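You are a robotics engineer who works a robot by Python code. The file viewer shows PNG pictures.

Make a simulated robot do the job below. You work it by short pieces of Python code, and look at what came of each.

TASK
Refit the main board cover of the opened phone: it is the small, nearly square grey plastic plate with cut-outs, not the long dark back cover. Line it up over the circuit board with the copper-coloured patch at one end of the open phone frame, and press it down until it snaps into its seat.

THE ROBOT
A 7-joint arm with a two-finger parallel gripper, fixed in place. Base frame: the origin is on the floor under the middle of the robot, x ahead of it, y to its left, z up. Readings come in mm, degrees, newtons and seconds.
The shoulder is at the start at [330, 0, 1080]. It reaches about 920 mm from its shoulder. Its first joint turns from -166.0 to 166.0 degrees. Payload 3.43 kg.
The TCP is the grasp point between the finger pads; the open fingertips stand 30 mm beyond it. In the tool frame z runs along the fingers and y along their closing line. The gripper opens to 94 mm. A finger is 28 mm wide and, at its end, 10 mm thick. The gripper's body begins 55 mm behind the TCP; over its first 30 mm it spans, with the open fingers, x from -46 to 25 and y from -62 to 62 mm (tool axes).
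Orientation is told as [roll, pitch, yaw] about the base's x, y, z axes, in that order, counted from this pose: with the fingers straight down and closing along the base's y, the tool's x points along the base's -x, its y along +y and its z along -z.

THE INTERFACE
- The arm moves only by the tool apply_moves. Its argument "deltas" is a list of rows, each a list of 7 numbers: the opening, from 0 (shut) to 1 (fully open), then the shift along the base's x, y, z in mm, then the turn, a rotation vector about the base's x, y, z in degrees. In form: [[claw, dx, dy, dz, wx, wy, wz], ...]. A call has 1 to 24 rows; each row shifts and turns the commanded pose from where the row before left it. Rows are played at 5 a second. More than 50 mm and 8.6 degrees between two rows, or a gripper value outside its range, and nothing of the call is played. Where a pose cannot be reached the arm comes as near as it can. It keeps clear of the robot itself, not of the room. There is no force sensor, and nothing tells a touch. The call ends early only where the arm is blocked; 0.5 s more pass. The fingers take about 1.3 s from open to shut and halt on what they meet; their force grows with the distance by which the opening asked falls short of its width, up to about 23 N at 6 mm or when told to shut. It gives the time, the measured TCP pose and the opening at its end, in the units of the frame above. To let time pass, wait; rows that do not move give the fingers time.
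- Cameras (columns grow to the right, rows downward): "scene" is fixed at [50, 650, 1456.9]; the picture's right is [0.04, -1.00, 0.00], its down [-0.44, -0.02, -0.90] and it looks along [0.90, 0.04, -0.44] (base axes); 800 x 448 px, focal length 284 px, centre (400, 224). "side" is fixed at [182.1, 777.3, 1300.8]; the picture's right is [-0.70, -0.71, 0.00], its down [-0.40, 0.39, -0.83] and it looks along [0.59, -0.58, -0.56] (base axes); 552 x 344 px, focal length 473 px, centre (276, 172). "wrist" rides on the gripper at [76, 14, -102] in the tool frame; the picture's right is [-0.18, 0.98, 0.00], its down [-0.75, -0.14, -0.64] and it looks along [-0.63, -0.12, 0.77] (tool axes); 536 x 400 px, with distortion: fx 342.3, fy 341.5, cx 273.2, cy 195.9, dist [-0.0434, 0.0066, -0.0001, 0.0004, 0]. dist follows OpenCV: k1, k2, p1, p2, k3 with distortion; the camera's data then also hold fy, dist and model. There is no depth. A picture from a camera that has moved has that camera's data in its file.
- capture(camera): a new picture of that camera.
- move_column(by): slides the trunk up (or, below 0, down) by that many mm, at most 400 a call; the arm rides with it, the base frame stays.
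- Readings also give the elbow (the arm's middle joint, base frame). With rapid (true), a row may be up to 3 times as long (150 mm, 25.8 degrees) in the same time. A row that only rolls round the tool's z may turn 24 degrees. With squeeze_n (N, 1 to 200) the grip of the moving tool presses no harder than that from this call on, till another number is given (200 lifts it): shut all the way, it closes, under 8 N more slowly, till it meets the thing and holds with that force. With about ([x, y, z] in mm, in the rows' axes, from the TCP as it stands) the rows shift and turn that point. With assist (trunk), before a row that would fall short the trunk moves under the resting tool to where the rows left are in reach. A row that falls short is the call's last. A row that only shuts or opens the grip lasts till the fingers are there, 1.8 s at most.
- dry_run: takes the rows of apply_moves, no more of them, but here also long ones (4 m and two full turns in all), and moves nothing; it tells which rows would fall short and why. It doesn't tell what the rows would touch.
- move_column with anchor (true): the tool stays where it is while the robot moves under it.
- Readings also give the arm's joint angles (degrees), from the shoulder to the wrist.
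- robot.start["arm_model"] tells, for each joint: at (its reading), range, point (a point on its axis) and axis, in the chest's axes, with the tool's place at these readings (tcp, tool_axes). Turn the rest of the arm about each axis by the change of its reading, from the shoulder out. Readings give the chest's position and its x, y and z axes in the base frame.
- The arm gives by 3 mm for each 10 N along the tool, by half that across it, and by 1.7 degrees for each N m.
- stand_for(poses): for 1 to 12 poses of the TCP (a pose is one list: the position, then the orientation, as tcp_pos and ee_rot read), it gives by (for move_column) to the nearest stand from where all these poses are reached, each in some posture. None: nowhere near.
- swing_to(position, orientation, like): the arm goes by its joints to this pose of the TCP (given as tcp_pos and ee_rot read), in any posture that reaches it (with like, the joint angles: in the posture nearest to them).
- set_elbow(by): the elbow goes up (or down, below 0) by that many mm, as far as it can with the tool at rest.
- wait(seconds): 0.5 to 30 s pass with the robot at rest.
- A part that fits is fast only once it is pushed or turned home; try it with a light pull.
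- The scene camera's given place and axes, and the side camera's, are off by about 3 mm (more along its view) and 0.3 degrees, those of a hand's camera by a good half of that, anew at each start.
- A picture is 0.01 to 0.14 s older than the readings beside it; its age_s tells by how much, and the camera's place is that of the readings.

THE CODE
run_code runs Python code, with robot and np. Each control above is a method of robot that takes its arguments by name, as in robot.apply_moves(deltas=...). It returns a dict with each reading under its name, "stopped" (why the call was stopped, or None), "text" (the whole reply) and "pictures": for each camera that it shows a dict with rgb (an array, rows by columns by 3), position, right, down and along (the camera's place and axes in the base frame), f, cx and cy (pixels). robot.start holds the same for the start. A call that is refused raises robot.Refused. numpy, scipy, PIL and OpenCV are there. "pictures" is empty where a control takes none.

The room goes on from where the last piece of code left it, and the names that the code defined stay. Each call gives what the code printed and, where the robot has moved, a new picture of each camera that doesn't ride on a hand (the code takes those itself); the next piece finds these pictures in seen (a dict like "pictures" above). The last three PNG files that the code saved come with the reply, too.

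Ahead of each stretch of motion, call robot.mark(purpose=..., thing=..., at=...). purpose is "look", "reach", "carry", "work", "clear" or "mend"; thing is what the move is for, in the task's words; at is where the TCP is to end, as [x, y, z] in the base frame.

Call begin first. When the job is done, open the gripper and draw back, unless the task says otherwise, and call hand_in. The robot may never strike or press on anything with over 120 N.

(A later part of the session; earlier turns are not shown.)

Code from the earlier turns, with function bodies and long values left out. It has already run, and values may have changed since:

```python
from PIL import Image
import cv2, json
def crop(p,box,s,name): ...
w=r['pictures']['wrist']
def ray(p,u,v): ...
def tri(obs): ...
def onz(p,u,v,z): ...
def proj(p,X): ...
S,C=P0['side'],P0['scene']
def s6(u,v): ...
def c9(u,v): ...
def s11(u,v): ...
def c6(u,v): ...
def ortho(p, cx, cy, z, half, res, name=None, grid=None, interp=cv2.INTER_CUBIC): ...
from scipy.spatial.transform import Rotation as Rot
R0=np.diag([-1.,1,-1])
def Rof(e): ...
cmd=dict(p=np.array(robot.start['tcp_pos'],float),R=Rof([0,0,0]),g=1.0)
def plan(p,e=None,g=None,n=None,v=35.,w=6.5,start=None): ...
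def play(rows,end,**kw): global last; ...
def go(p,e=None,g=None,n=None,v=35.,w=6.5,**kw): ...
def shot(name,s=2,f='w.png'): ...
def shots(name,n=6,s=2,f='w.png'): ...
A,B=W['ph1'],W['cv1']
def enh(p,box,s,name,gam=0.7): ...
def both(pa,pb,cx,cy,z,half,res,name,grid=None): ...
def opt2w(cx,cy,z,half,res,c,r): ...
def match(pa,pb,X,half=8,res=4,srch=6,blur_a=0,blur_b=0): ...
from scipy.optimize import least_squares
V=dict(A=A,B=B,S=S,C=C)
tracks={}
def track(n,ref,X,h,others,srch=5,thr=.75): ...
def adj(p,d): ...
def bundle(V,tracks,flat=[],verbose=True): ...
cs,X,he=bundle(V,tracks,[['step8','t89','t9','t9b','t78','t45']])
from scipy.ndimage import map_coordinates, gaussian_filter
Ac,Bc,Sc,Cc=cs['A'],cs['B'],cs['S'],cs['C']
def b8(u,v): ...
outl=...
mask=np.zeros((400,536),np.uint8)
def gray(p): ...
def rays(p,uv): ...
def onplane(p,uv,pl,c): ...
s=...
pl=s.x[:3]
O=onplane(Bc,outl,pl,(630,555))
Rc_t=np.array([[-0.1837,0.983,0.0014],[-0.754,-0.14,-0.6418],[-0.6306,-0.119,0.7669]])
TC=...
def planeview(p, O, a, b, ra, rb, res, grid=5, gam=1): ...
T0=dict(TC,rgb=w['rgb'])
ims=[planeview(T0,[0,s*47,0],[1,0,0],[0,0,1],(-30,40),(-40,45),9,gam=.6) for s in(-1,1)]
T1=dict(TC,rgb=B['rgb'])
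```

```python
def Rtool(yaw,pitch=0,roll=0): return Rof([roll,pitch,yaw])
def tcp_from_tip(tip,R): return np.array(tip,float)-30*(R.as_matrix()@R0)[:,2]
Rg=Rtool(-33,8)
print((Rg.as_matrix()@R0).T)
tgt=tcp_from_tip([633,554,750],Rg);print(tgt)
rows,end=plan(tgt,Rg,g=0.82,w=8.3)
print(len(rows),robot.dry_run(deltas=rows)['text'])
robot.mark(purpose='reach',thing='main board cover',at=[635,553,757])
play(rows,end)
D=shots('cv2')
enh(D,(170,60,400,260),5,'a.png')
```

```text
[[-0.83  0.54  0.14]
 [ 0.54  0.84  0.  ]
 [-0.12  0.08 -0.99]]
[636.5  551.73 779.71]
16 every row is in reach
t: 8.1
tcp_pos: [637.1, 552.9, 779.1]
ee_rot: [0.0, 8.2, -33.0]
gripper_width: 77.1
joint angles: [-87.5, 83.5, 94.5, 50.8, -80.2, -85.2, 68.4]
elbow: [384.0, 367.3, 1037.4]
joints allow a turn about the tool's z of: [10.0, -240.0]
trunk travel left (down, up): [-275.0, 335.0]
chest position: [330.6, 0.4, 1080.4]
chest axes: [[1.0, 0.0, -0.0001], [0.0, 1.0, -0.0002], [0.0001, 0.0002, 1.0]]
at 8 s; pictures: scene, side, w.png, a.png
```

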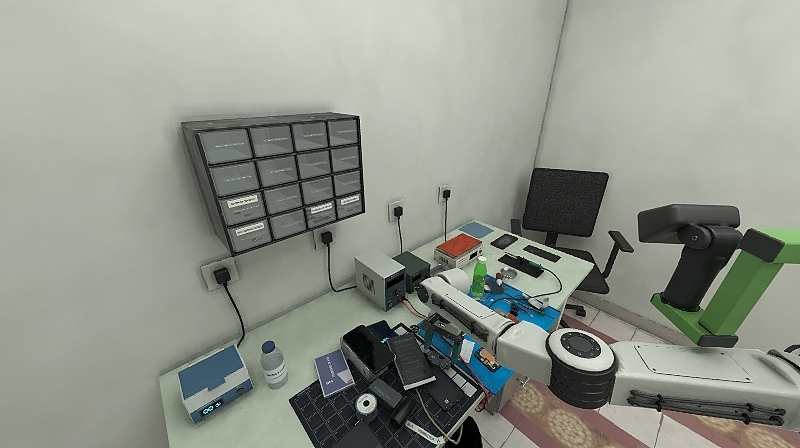

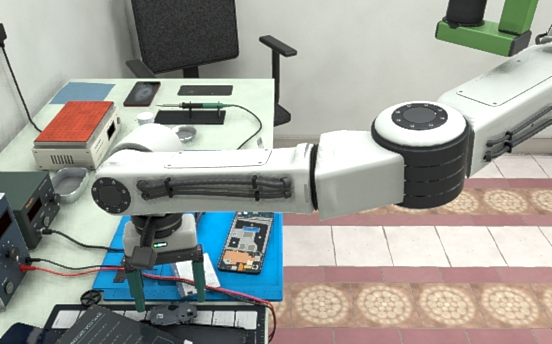

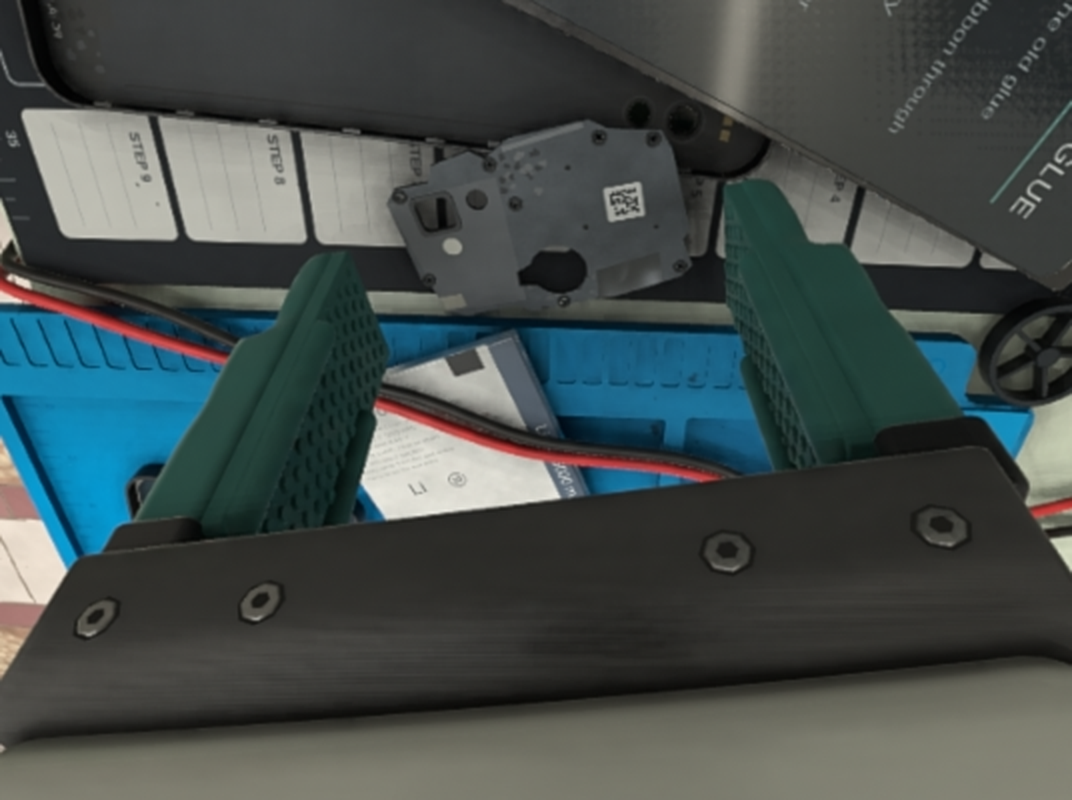

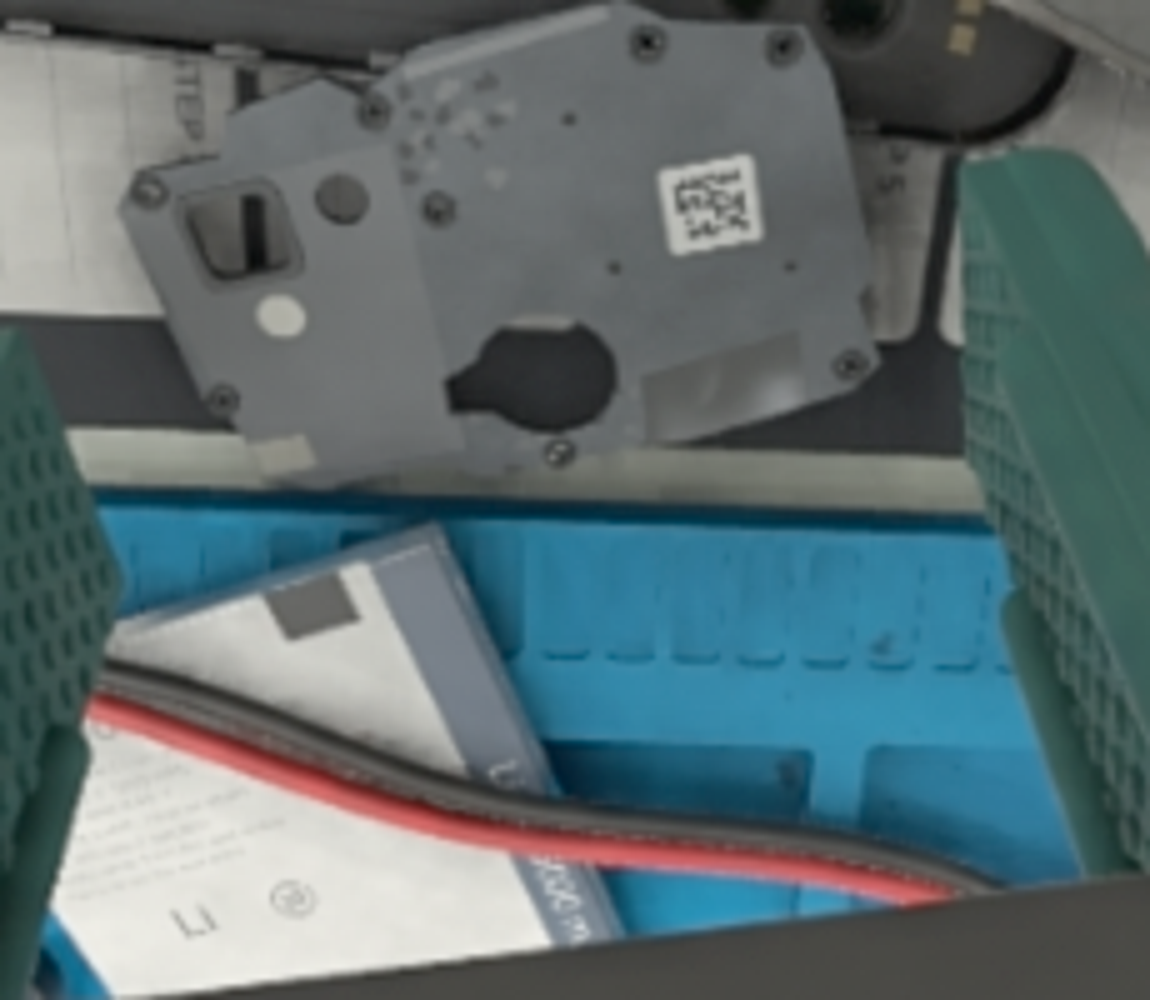

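```python
V['D']=D
def tr2(n,ref,X,h,others,srch=4,thr=.8):
    t=tracks.get(n,{ref:proj(V[ref],np.array(X,float))[0]});s=''
    Xr=onz(V[ref],*t[ref],X[2])
    for k in others:
        ua,ub,sc=match(V[ref],V[k],Xr,h,res=6,srch=srch);s+=' %s %.2f'%(k,sc)
        if sc>thr:t[k]=ub
    tracks[n]=t;print(n,s,end='; ')
for n in['Li','recyc','batblack','step8','t89','t9','t78','qr','flash']:
    tr2(n,list(tracks[n])[0],X[n],4,'D')
tracks.pop('oval');
cf=dict(s1=(238,222),s2=(540,152),s3=(675,437),s4=(555,505),s5=(236,636),s6=(772,722),s7=(775,848),s8=(410,933),d1=(680,648),d2=(502,696),d3=(527,868),rnd=(554,394),pad=(165,297),spk=(602,572))
for n,q in cf.items():
    P=onplane(B,[b8(*q)],pl,(630,555))[0]
    tr2(n,'B',P,2.2 if n not in('rnd','pad') else 3.5,'D',thr=.7)
tr2('gold','B',[641.5,599,725],3,'D')
tr2('t67','B',[600,546,723],2.5,'D')
tr2('tick','B',[688,557,726],3,'D')
print()
cs,X,he=bundle(V,tracks,[['step8','t89','t9','t9b','t78','t45']])
```

```text
Li  D 0.97; recyc  D 0.94; batblack  D 1.00; step8  D 0.94; t89  D 0.99; t9  D 1.00; t78  D 1.00; qr  D 0.88; flash  D 0.98; s1  D 0.91; s2  D 0.73; s3  D 0.94; s4  D 0.93; s5  D 0.72; s6  D 0.92; s7  D 0.93; s8  D 0.94; d1  D 0.93; d2  D 0.95; d3  D 0.91; rnd  D 0.95; pad  D 0.84; spk  D 0.96; gold  D 0.94; t67  D 0.95; tick  D 0.70; 
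he [-1.67  0.71  0.16  0.06  0.04 -0.01]
A [-0.17  0.11  0.12  0.    0.02 -0.01]
B [ 0.06  0.01  0.01 -0.   -0.02 -0.02]
S [ 0.69  1.93  3.34 -0.02 -0.04  0.09]
C [-0.14 -1.42 -0.68 -0.2   0.22  0.19]
D [ 0.09 -0.13 -0.18  0.    0.01  0.04]
screw [652.21 443.03 727.86] {'A': 0.07, 'B': 0.06}
qrph [657.89 427.82 728.88] {'A': 0.05, 'B': 0.09, 'S': 0.26}
Li [665.57 474.09 730.25] {'B': 0.03, 'A': 0.03, 'S': 0.17, 'D': 0.05}
recyc [671.61 486.38 730.35] {'B': 0.04, 'A': 0.1, 'S': 0.15, 'D': 0.1}
batc [699.53 442.49 727.6 ] {'B': 0.17, 'A': 0.07, 'S': 0.36, 'C': 0.17}
batc2 [623.1  475.52 731.32] {'B': 0.16, 'A': 0.21}
batblack [643.95 518.46 732.36] {'B': 0.05, 'A': 0.08, 'S': 0.31, 'C': 0.15, 'D': 0.12}
step8 [572.68 526.92 723.36] {'A': 0.39, 'B': 0.32, 'D': 1.62}
t89 [567.47 487.26 723.36] {'A': 0.11, 'S': 0.19, 'C': 0.09, 'D': 0.13}
t9 [547.46 465.28 723.36] {'A': 0.21, 'S': 0.26, 'C': 0.1, 'D': 0.15}
t9b [526.59 487.28 723.33] {'A': 0.08, 'S': 0.36, 'C': 0.04}
t78 [592.49 509.55 723.35] {'B': 0.23, 'S': 0.21, 'C': 0.11, 'D': 0.26}
t45 [663.43 583.18 723.37] {'B': 0.1, 'S': 0.2, 'C': 0.14}
dot1 [685.12 389.54 726.84] {'A': 0.01, 'S': 0.05, 'C': 0.16}
cam [615.45 404.48 729.24] {'A': 0.0, 'S': 0.06, 'C': 0.09}
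org [632.62 421.57 728.87] {'A': 0.07, 'S': 0.17, 'C': 0.03}
qr [639.24 575.98 729.73] {'B': 0.03, 'S': 0.26, 'D': 0.08}
flash [619.7 537.2 726.9] {'B': 0.12, 'S': 0.06, 'D': 0.1}
boxc [557.14 576.   742.11] {'B': 0.01, 'C': 0.07}
s1 [622.09 525.24 725.23] {'B': 0.16, 'D': 0.14}
s2 [602.68 537.58 728.86] {'B': 0.25, 'D': 0.2}
s3 [611.54 559.03 731.01] {'B': 0.01, 'D': 0.01}
s4 [622.35 556.47 729.52] {'B': 0.07, 'D': 0.05}
s5 [650.38 546.26 724.71] {'B': 0.2, 'D': 0.16}
s6 [623.93 581.18 732.5 ] {'B': 0.08, 'D': 0.05}
s7 [632.54 589.97 732.27] {'B': 0.12, 'D': 0.08}
s8 [662.62 575.   726.98] {'B': 0.09, 'D': 0.06}
d1 [624.5  571.69 730.94] {'B': 0.08, 'D': 0.05}
d2 [638.35 564.9  728.46] {'B': 0.06, 'D': 0.04}
d3 [649.83 577.51 728.46] {'B': 0.05, 'D': 0.04}
rnd [615.43 550.36 729.6 ] {'B': 0.06, 'D': 0.05}
pad [630.87 524.76 724.21] {'B': 0.05, 'D': 0.04}
spk [624.   562.95 729.85] {'B': 0.11, 'D': 0.08}
gold [642.91 601.35 723.25] {'B': 0.05, 'D': 0.03}
t67 [600.69 547.47 722.93] {'B': 0.03, 'D': 0.03}
at 8 s; pictures: none, as the robot has not moved
```

```python
cn=['qr','flash','s1','s2','s3','s4','s5','s6','s7','s8','d1','d2','d3','rnd','pad','spk']
Q=np.array([X[n] for n in cn]);c0=Q.mean(0);nn=np.linalg.svd(Q-c0)[2][2];nn*=np.sign(nn[2])
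print(c0,nn.round(4).tolist(),np.degrees(np.arccos(nn[2])),dict(zip(cn,((Q-c0)@nn).round(2).tolist())))
def frame(n,ang):
    u=np.array([np.cos(np.radians(ang)),np.sin(np.radians(ang)),0]);u[2]=-(u[:2]@n[:2])/n[2];u/=np.linalg.norm(u);return u,np.cross(n,u)
U,Vv=frame(nn,57)
cc=np.array([633,556.,0]);cc[2]=c0[2]-((cc-c0)[:2]@nn[:2])/nn[2];print(cc,U,Vv)
i1=planeview(cs['D'],cc,U,-Vv,(-55,55),(-35,35),10,gam=.7);i2=planeview(cs['B'],cc,U,-Vv,(-55,55),(-35,35),10,gam=.7)
Image.fromarray(np.vstack([i1,i2])).save('a.png')
pu,pv=frame(np.array([0,0,1.]),35)
Image.fromarray(planeview(cs['A'],[641,411,728.5],pu,-pv,(-55,55),(-35,35),10,gam=.7)).save('b.png')
```

```text
[629.38 558.5  728.7 ] [0.1172, -0.1276, 0.9849] 9.978576276406773 {'qr': -0.07, 'flash': -0.18, 's1': -0.02, 's2': -0.3, 's3': 0.12, 's4': 0.24, 's5': 0.09, 's6': 0.21, 's7': -0.13, 's8': 0.09, 'd1': -0.05, 'd2': -0.01, 'd3': -0.27, 'rnd': 0.29, 'pad': 0.06, 'spk': -0.07}
[633.   556.   727.95] [0.54 0.84 0.04] [-0.83  0.53  0.17]
at 8 s; pictures: a.png, b.png
```

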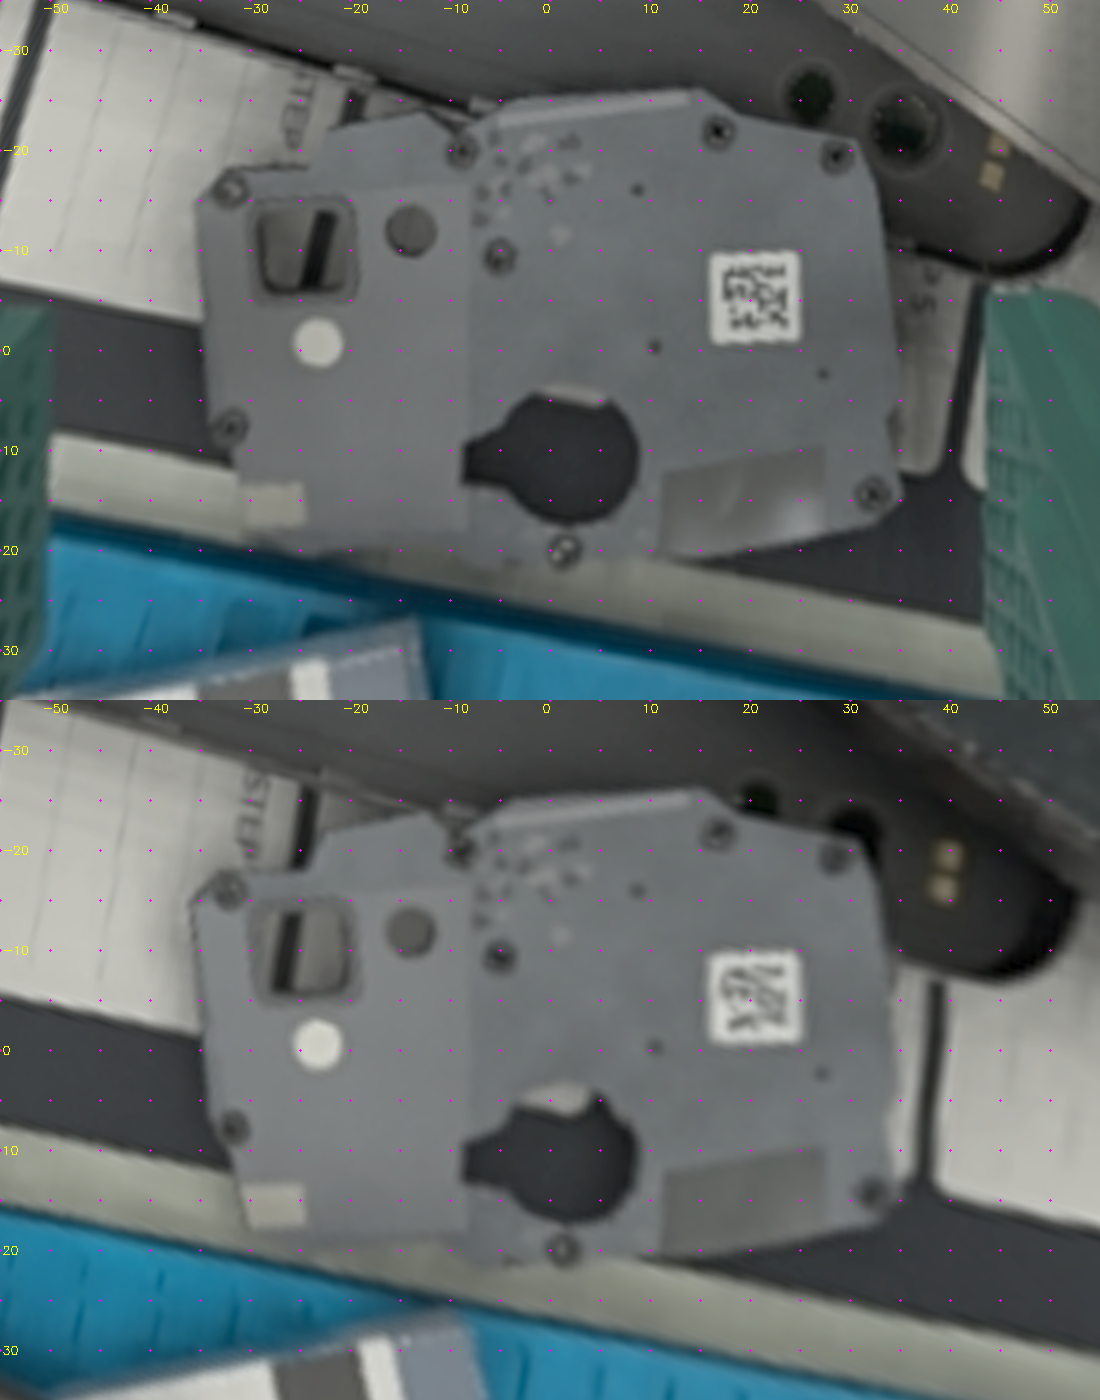

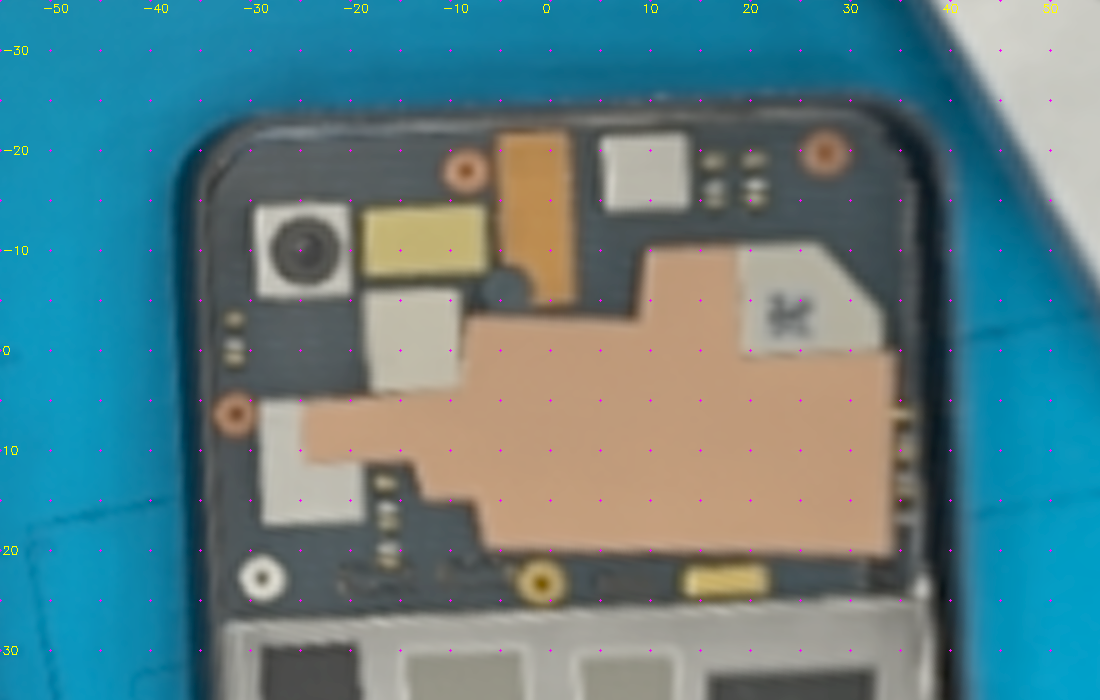

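```python
def toolcam(he):
    q=dict(TC);q['position']=np.array([76.4,14.3,-102.2])+he[:3]
    R=Rot.from_rotvec(np.radians(he[3:])).as_matrix()
    for k in('right','down','along'):q[k]=R@TC[k]
    return q
print((Rof(D['rot']).as_matrix()@R0).T@(D['position']-D['tcp']))
TCh=toolcam(he)
# finger feature tracking between openings 94 and 77.08
g0=gray(w);g1=gray(D)
for s,cen in((-1,(0,-48.6,18)),(1,(0,48.6,18)),(-1,(0,-48.6,-10)),(1,(0,48.6,-12))):
    best=[]
    for dy in np.arange(-4,4.01,.1):
        y0=cen[1]+dy
        xs,zs=np.meshgrid(np.arange(-9,9,.3) if cen[2]>0 else np.arange(-5,5,.3),np.arange(-7,8,.3))
        P=np.stack([xs.ravel(),np.full(xs.size,cen[1]),cen[2]+zs.ravel()],1)
        o=TCh['position'];P=o+(P-o)*(y0-o[1])/(cen[1]-o[1])
        a=proj(TCh,P);b=proj(TCh,P-[0,s*8.46,0])
        a=map_coordinates(g0,a[:,::-1].T,order=3).reshape(xs.shape);b=map_coordinates(g1,b[:,::-1].T,order=3).reshape(xs.shape)
        a=a-gaussian_filter(a,6);b=b-gaussian_filter(b,6)
        best.append((np.corrcoef(a.ravel(),b.ravel())[0,1],y0))
    print(s,max(best))
def footprint(tip,R,gap):
    M=R.as_matrix()@R0
    return [np.array([tip+M@[x,s*y,0] for x,y in[(-14,gap/2),(14,gap/2),(14,gap/2+10),(-14,gap/2+10)]]) for s in(-1,1)]
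pp=np.array([np.cos(np.radians(51)),np.sin(np.radians(51)),0]);qq=np.array([-pp[1],pp[0],0])
tipg=cc+qq*(-4.3)+pp*(-.1);tipg[2]=724.5
Rg=Rtool(-39,5);print(tipg)
ims=[]
for k in'DB':
    im=np.ascontiguousarray(planeview(cs[k],[633,556,727],pp,-qq,(-60,60),(-30,30),10,gam=.7))
    for F in footprint(tipg,Rg,83):
        F=F-[633,556,0];q=np.stack([(F@pp+60)*10,(-F@qq+30)*10],1).astype(np.int32);cv2.polylines(im,[q],True,(255,255,0),1)
    ims.append(im)
print(footprint(tipg,Rg,83))
Image.fromarray(np.vstack(ims)).save('a.png')
```

```text
[  76.31   14.82 -102.56]
-1 (np.float64(0.9302018121090063), np.float64(-47.699999999999996))
1 (np.float64(0.6353962009699925), np.float64(46.800000000000004))
-1 (np.float64(0.9221267369524565), np.float64(-47.599999999999994))
1 (np.float64(0.3888322961950182), np.float64(46.800000000000004))
[636.28 553.22 724.5 ]
[array([[621.  , 512.19, 723.28],
       [599.32, 529.74, 725.72],
       [593.03, 521.97, 725.72],
       [614.71, 504.42, 723.28]]), array([[673.23, 576.69, 723.28],
       [651.56, 594.24, 725.72],
       [657.85, 602.02, 725.72],
       [679.53, 584.46, 723.28]])]
at 8 s; pictures: a.png
```

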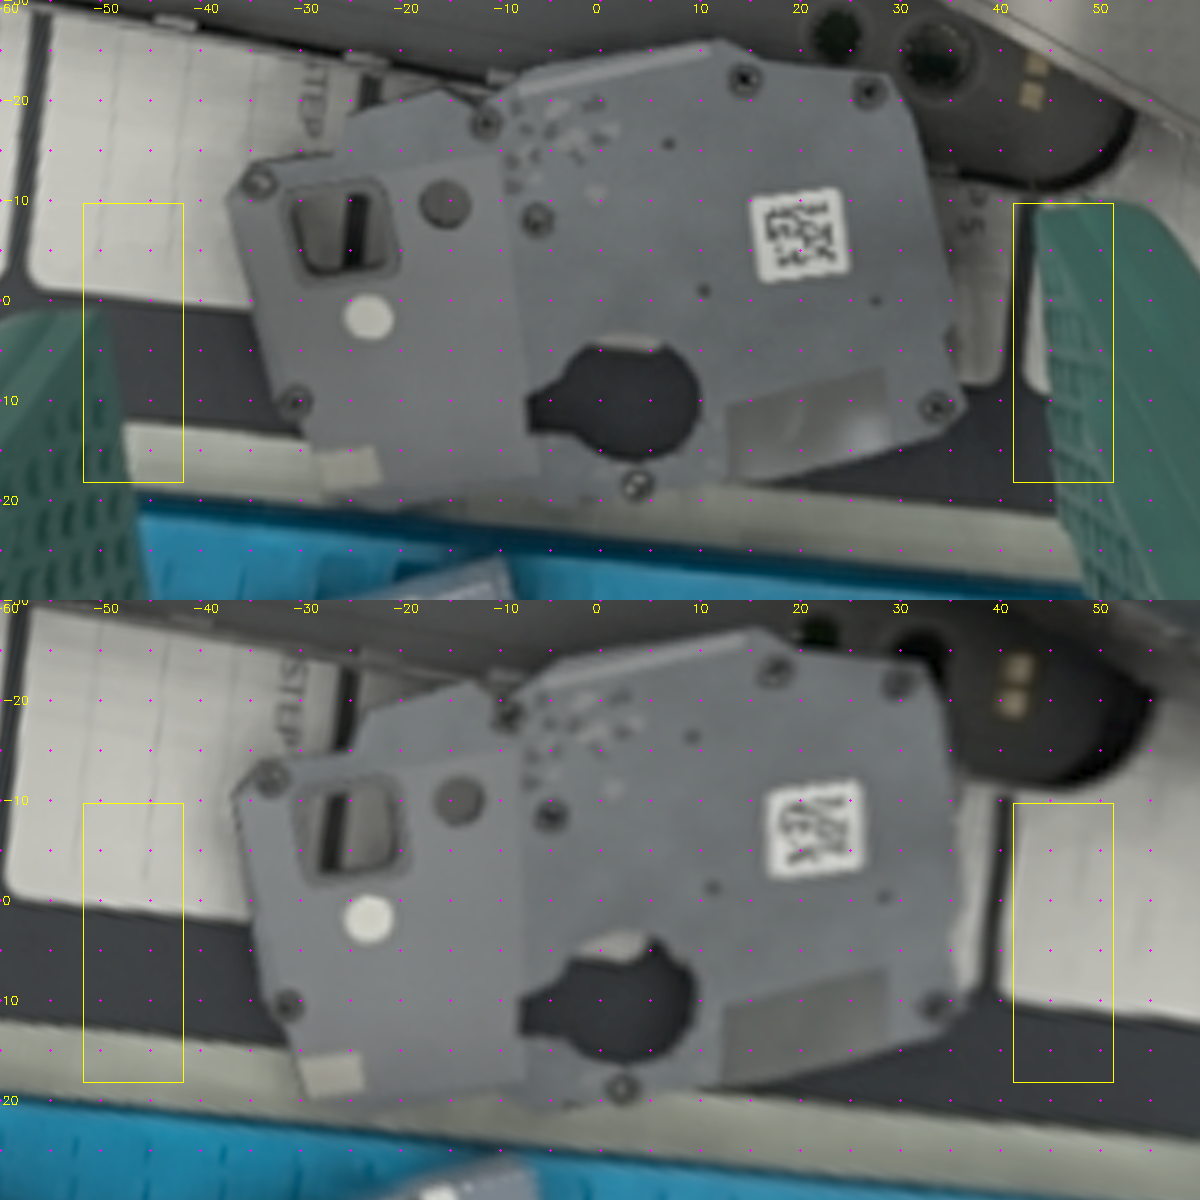

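```python
def fview(im,s,y,xr=(-20,20),zr=(0,40),res=10): return planeview(dict(TCh,rgb=im),[0,y,0],[1,0,0],[0,0,1],xr,zr,res,grid=None)
for s,y0 in((-1,-48.6),(1,48.6)):
  for nm,p,wd in(('A',A,84.6),('B',B,79.9),('D',D,77.08)):
    xs,zs=np.meshgrid(np.arange(-9,9,.3),np.arange(10,25,.3))
    P=np.stack([xs.ravel(),np.full(xs.size,y0),zs.ravel()],1)
    a=map_coordinates(g0,proj(TCh,P)[:,::-1].T,order=3).reshape(xs.shape);a=a-gaussian_filter(a,6);g1=gray(p)
    def f(x):
        b=map_coordinates(g1,proj(TCh,P-[0,s*x[0],x[1]])[:,::-1].T,order=3).reshape(xs.shape);b=b-gaussian_filter(b,6)
        return (a/a.std()-b/b.std()).ravel()
    r_=min((least_squares(f,[(94-wd)/2*k,0]) for k in(1,1.03,1.06)),key=lambda r:r.cost)
    print(s,nm,(94-wd)/2,r_.x,1-r_.cost/xs.size)
ims=[planeview(dict(TCh,rgb=p['rgb']),[0,s*(wd/2+e),0],[1,0,0],[0,0,1],(-20,20),(0,40),9,gam=.6) for e in(0,1.6) for p,wd in((w,94),(D,77.08)) for s in(-1,1)]
Image.fromarray(np.vstack([np.hstack(ims[:4]),np.hstack(ims[4:])])).save('a.png')
```

```text
-1 A 4.700000000000003 [ 4.53 -0.06] 0.9105560961959835
-1 B 7.049999999999997 [6.81 0.06] 0.8606207600432647
-1 D 8.46 [ 8.57 -0.06] 0.9326157768783482
1 A 4.700000000000003 [4.78 0.01] 0.7962895617424048
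1 B 7.049999999999997 [ 7.09 -0.14] 0.6871204283512578
1 D 8.46 [ 8.93 -0.21] 0.6253889986804928
at 8 s; pictures: a.png
```

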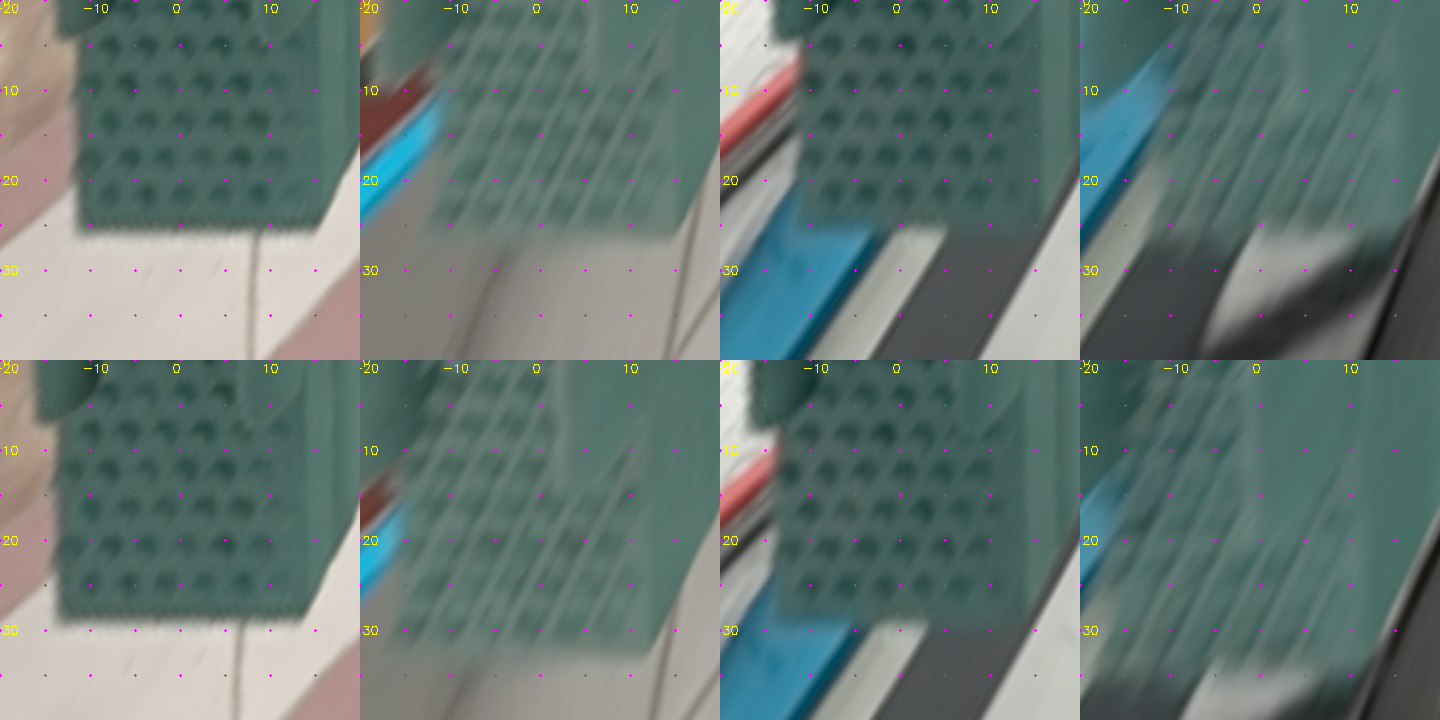

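```python
off=np.array([.5,1.3,-.5])
tipg=cc+qq*(-4.0)+pp*(-.1);tipg[2]=724.3
tgt=tcp_from_tip(tipg+[0,0,9],Rg)-off
go(tgt,Rg,g=0.85,n=5)
E=shots('cv3');V['E']=E
def refine_pose(p,name,pts,h=4,ref='D',srch=3):
    # match known points into the new view and add to tracks
    for n in pts:
        if ref not in tracks[n]: continue
        Xr=onz(V[ref],*tracks[n][ref],X[n][2])
        ua,ub,sc=match(V[ref],p,Xr,h if n in('qr','flash','batblack','t89','t78','t9','rnd','Li','recyc') else 2.2,res=6,srch=srch)
        if sc>.85 and 5<ub[0]<531 and 5<ub[1]<300: tracks[n][name]=ub
tracks['step8'].pop('D')
refine_pose(E,'E',cn+['batblack','t89','t78','t9','gold','t67'])
cs,X,he=bundle(V,tracks,[['step8','t89','t9','t9b','t78','t45']],verbose=False);print(he,[n for n in tracks if 'E' in tracks[n]],X['t78'],X['qr'])
def toolpose(c):
    T=toolcam(he);Rc=np.stack([c['right'],c['down'],c['along']],1);Rt=np.stack([T['right'],T['down'],T['along']],1)
    M=Rc@np.linalg.inv(Rt);M=Rot.from_matrix(M).as_matrix();return c['position']-M@T['position'],M
tp,M=toolpose(cs['E']);print('tcp',tp,'cmd',cmd['p'],'tip',tp+30*M[:,2],'want',tipg,Rot.from_matrix(M@R0).as_euler('xyz',degrees=True))
im=np.ascontiguousarray(planeview(cs['E'],[633,556,727],pp,-qq,(-60,60),(-30,30),10,gam=.7));Image.fromarray(im).save('a.png')
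```

```text
t: 10.3
tcp_pos: [640.2, 552.7, 761.5]
ee_rot: [0.1, 5.1, -39.0]
gripper_width: 80.1
joint angles: [-88.2, 81.4, 93.6, 50.5, -80.4, -83.0, 75.5]
elbow: [379.6, 365.1, 1022.4]
joints allow a turn about the tool's z of: [90.0, -250.0]
trunk travel left (down, up): [-275.0, 335.0]
chest position: [330.7, 0.4, 1080.4]
chest axes: [[1.0, 0.0, -0.0001], [0.0, 1.0, -0.0002], [0.0001, 0.0002, 1.0]]
[-1.52  1.39  0.26  0.06 -0.02 -0.02] ['batblack', 't89', 't9', 't78', 'qr', 'flash', 's1', 's2', 's3', 's4', 's6', 's7', 's8', 'd1', 'd2', 'd3', 'rnd', 'pad', 'spk', 'gold', 't67'] [591.88 509.98 723.78] [638.56 576.19 730.38]
tcp [638.91 551.8  763.19] cmd [637.58 550.46 763.69] tip [636.85 553.56 733.31] want [636.05 553.41 724.3 ] [  0.13   5.18 -39.  ]
at 10 s; pictures: scene, side, w.png, a.png
```

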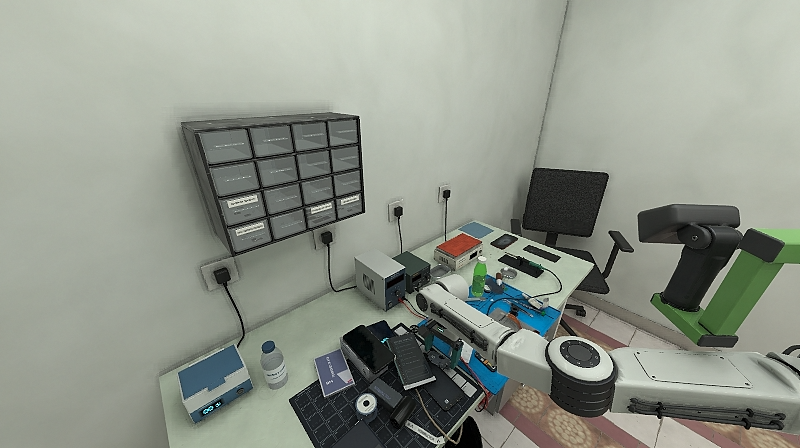

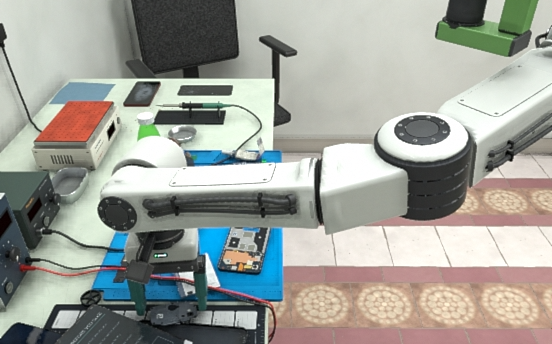

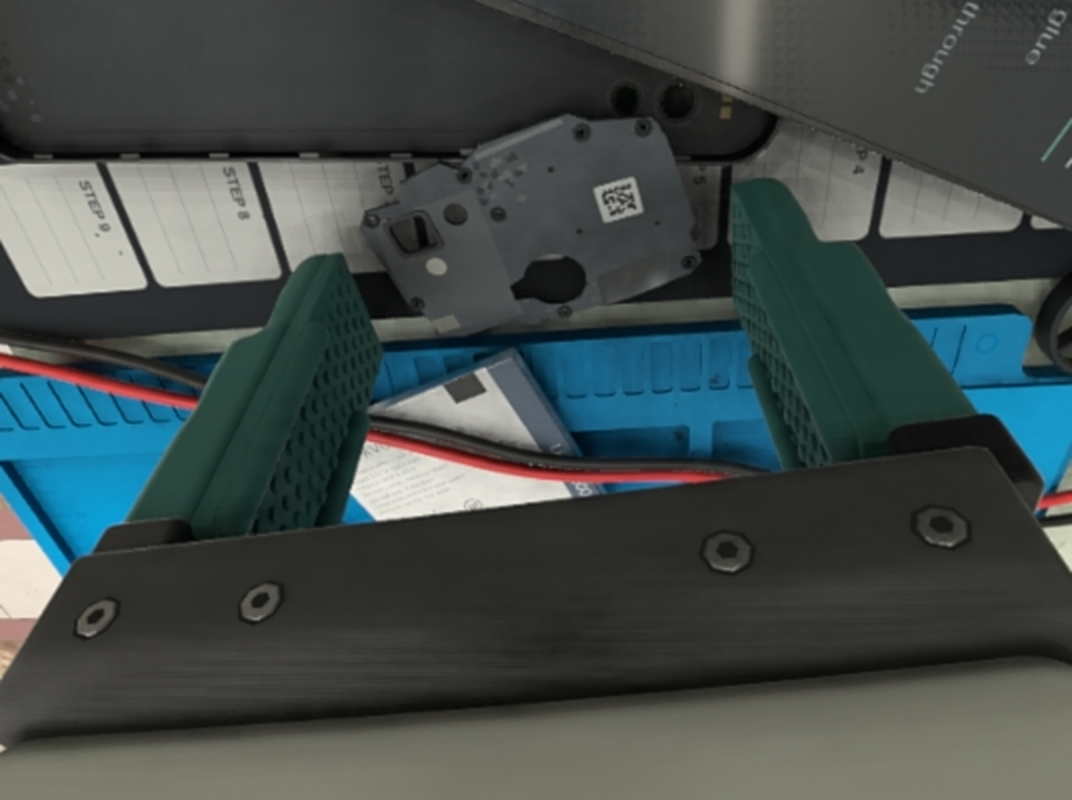

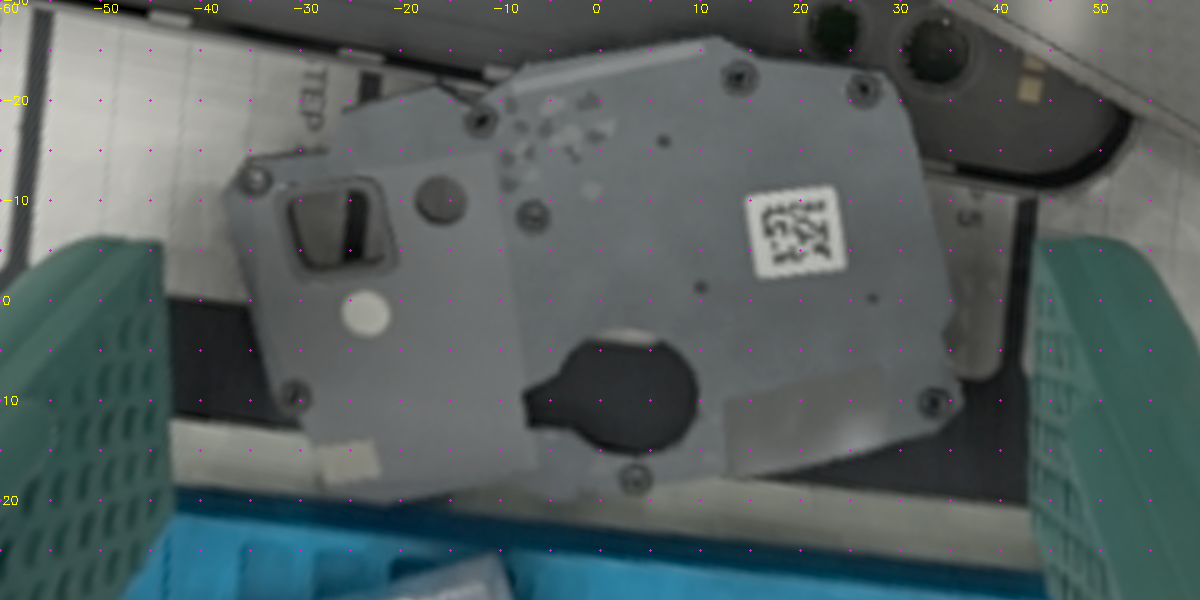

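```python
pE=cmd['p'].copy()
go(pE+[-1.1,-.4,-8.7],n=4)
F=shots('cv4');V['F']=F
refine_pose(F,'F',cn+['batblack','t89','t78','t9','gold','t67'],ref='E')
cs,X,he=bundle(V,tracks,[['step8','t89','t9','t9b','t78','t45']],verbose=False);print(he,[n for n in tracks if 'F' in tracks[n]],X['t78'],X['qr'])
for k in'EF':
    tp,M=toolpose(cs[k]);print(k,'tcp',tp,'tip',tp+30*M[:,2],Rot.from_matrix(M@R0).as_euler('xyz',degrees=True))
print(cmd['p'])
enh(F,(140,40,420,220),4,'a.png')
```

```text
t: 11.4
tcp_pos: [639.0, 550.3, 752.4]
ee_rot: [0.1, 5.1, -39.0]
gripper_width: 80.1
joint angles: [-88.5, 80.6, 93.7, 50.6, -79.9, -82.4, 75.4]
elbow: [375.1, 363.8, 1021.1]
joints allow a turn about the tool's z of: [90.0, -250.0]
trunk travel left (down, up): [-275.0, 335.0]
chest position: [330.7, 0.4, 1080.4]
chest axes: [[1.0, 0.0, -0.0002], [0.0, 1.0, -0.0002], [0.0002, 0.0002, 1.0]]
[-1.48  1.02  0.16  0.07 -0.05 -0.01] ['batblack', 't89', 't9', 't78', 'qr', 'flash', 's1', 's2', 's3', 's4', 's6', 's7', 's8', 'd1', 'd2', 'd3', 'rnd', 'pad', 'spk', 'gold', 't67'] [592.16 509.72 724.19] [638.87 575.83 730.85]
E tcp [639.48 551.73 763.33] tip [637.42 553.49 733.46] [  0.14   5.18 -39.03]
F tcp [637.49 550.61 754.27] tip [635.44 552.36 724.39] [  0.14   5.16 -39.04]
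[636.48 550.06 754.99]
at 11 s; pictures: scene, side, w.png, a.png
```

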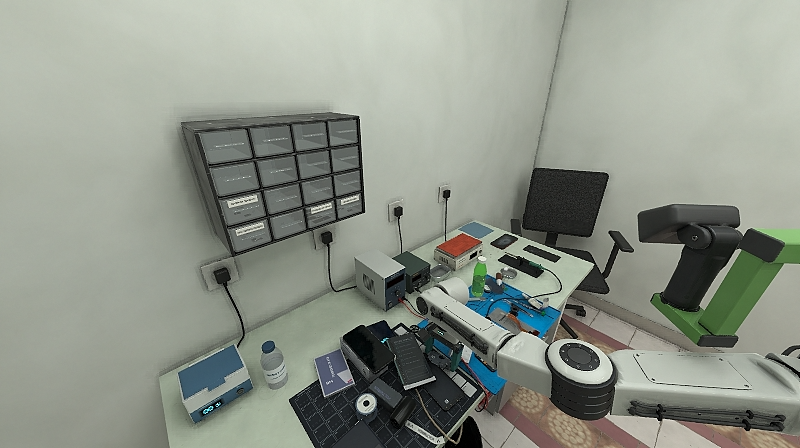

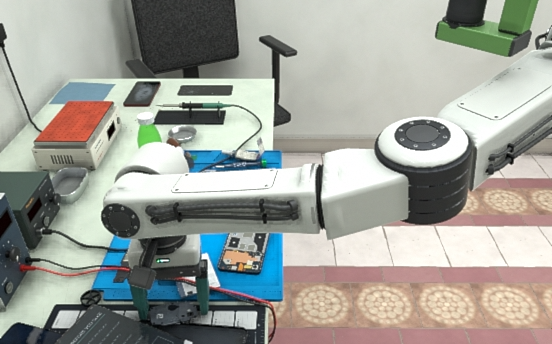

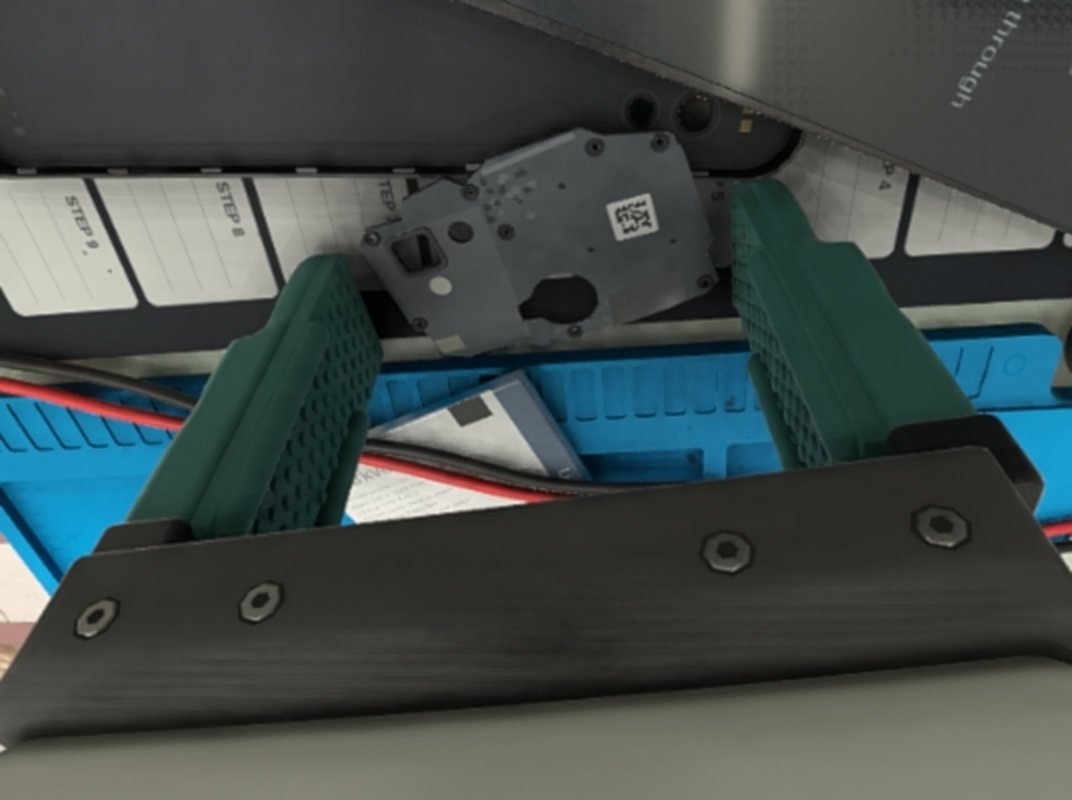

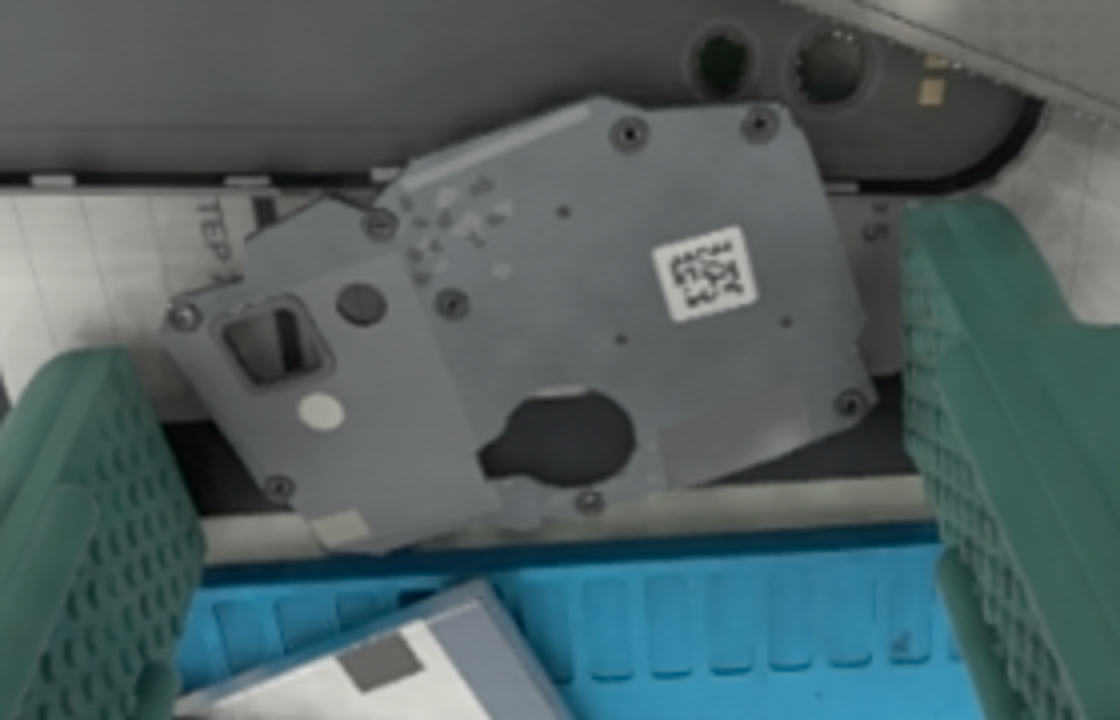

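```python
go(cmd['p']+[0,.3,-2],n=2)
G=shots('cv5');V['G']=G
refine_pose(G,'G',cn+['batblack','t89','t78','t9','gold','t67'],ref='F')
cs,X,he=bundle(V,tracks,[['step8','t89','t9','t9b','t78','t45']],verbose=False);print(he,X['t78'],X['qr'])
for k in'EFG':
    tp,M=toolpose(cs[k]);print(k,'tcp',tp,'tip',tp+30*M[:,2],Rot.from_matrix(M@R0).as_euler('xyz',degrees=True))
print(cmd['p'])
enh(G,(140,40,420,220),4,'a.png')
```

```text
t: 11.9
tcp_pos: [639.0, 550.6, 752.0]
ee_rot: [0.1, 5.1, -39.0]
gripper_width: 80.1
joint angles: [-88.4, 80.5, 93.7, 50.5, -79.8, -82.3, 75.5]
elbow: [375.7, 365.4, 1015.0]
joints allow a turn about the tool's z of: [90.0, -250.0]
trunk travel left (down, up): [-275.0, 335.0]
chest position: [330.6, 0.4, 1080.4]
chest axes: [[1.0, 0.0, -0.0001], [0.0, 1.0, -0.0002], [0.0001, 0.0002, 1.0]]
[-1.47  0.92  0.12  0.07 -0.07 -0.01] [592.23 509.66 724.43] [638.96 575.71 731.11]
E tcp [639.63 551.69 763.42] tip [637.57 553.46 733.55] [  0.14   5.18 -39.04]
F tcp [637.64 550.57 754.37] tip [635.6  552.33 724.49] [  0.15   5.15 -39.06]
G tcp [637.6  550.88 754.04] tip [635.56 552.66 724.16] [  0.2    5.16 -39.05]
[636.48 550.36 752.99]
at 12 s; pictures: scene, side, w.png, a.png
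```

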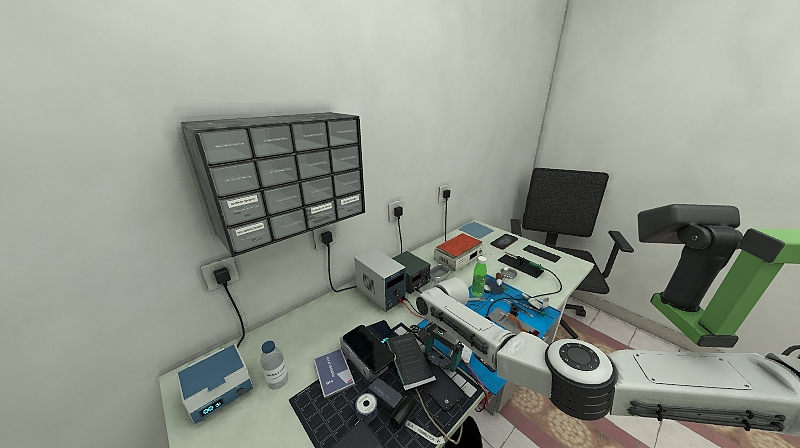

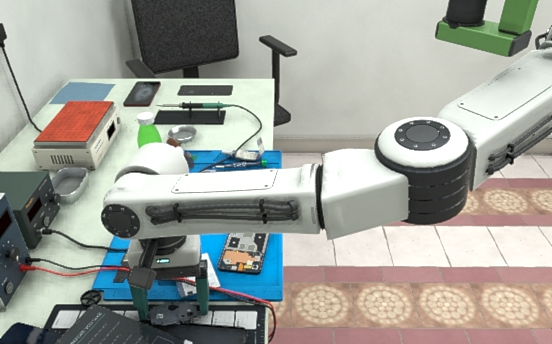

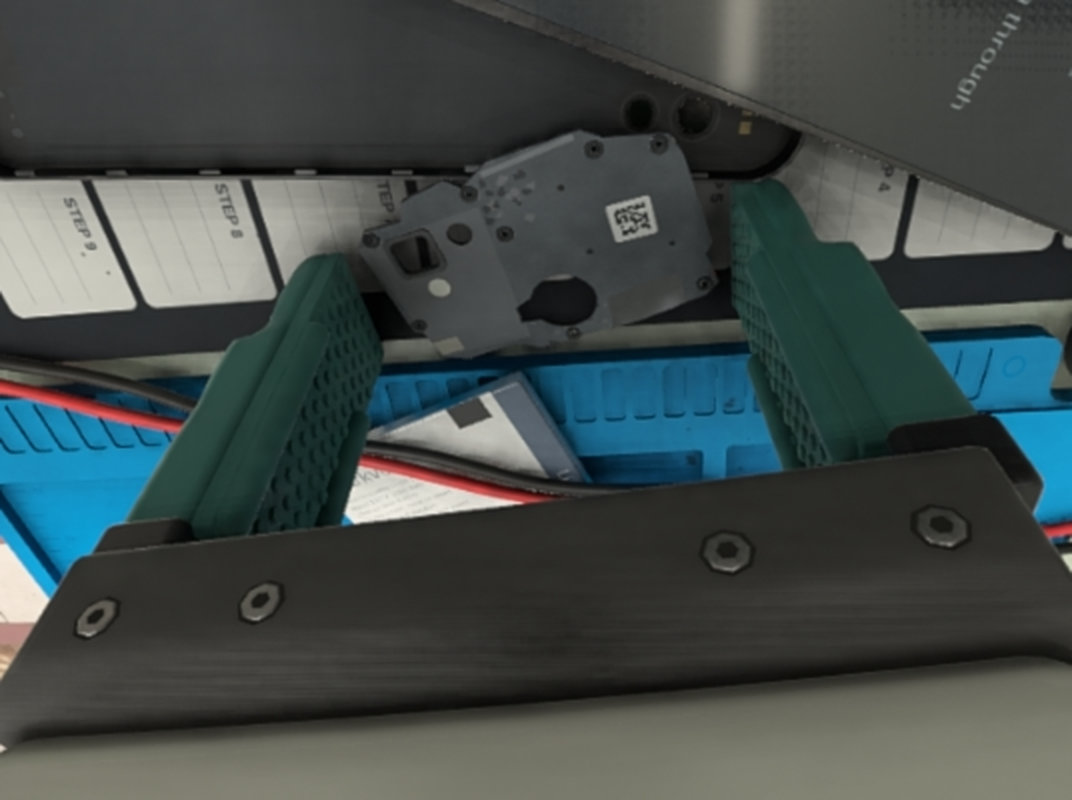

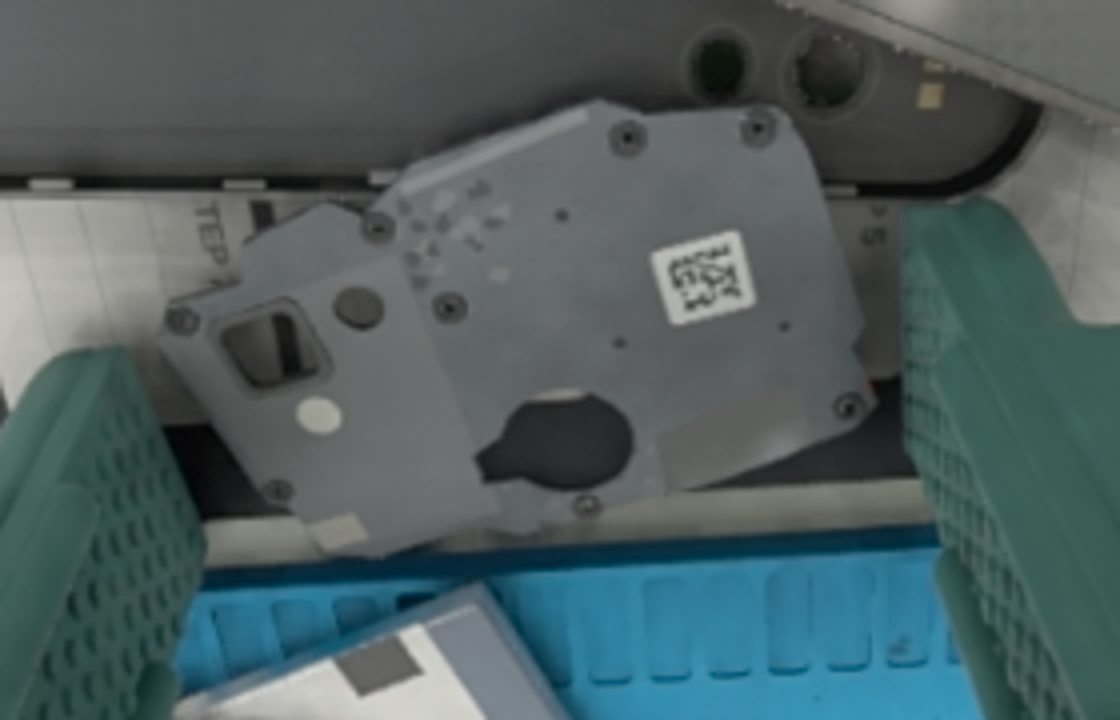

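```python
rows=[[0.85,0,0,1.4,0,0,0],[0.0,0,0,0,0,0,0],[0.0,0,0,0,0,0,0]]
play(rows,dict(p=cmd['p']+[0,0,1.4],g=0.0),squeeze_n=10)
H=shots('cv6')
enh(H,(140,40,420,220),4,'a.png')
```

```text
t: 13.4
tcp_pos: [638.3, 551.0, 754.2]
ee_rot: [0.0, 5.1, -39.0]
gripper_width: 68.5
joint angles: [-88.3, 80.5, 93.5, 50.2, -79.9, -82.5, 75.7]
elbow: [378.6, 363.0, 1014.6]
joints allow a turn about the tool's z of: [90.0, -250.0]
trunk travel left (down, up): [-275.0, 335.0]
chest position: [330.6, 0.4, 1080.4]
chest axes: [[1.0, 0.0, -0.0001], [0.0, 1.0, -0.0002], [0.0001, 0.0002, 1.0]]
at 13 s; pictures: scene, side, w.png, a.png
```

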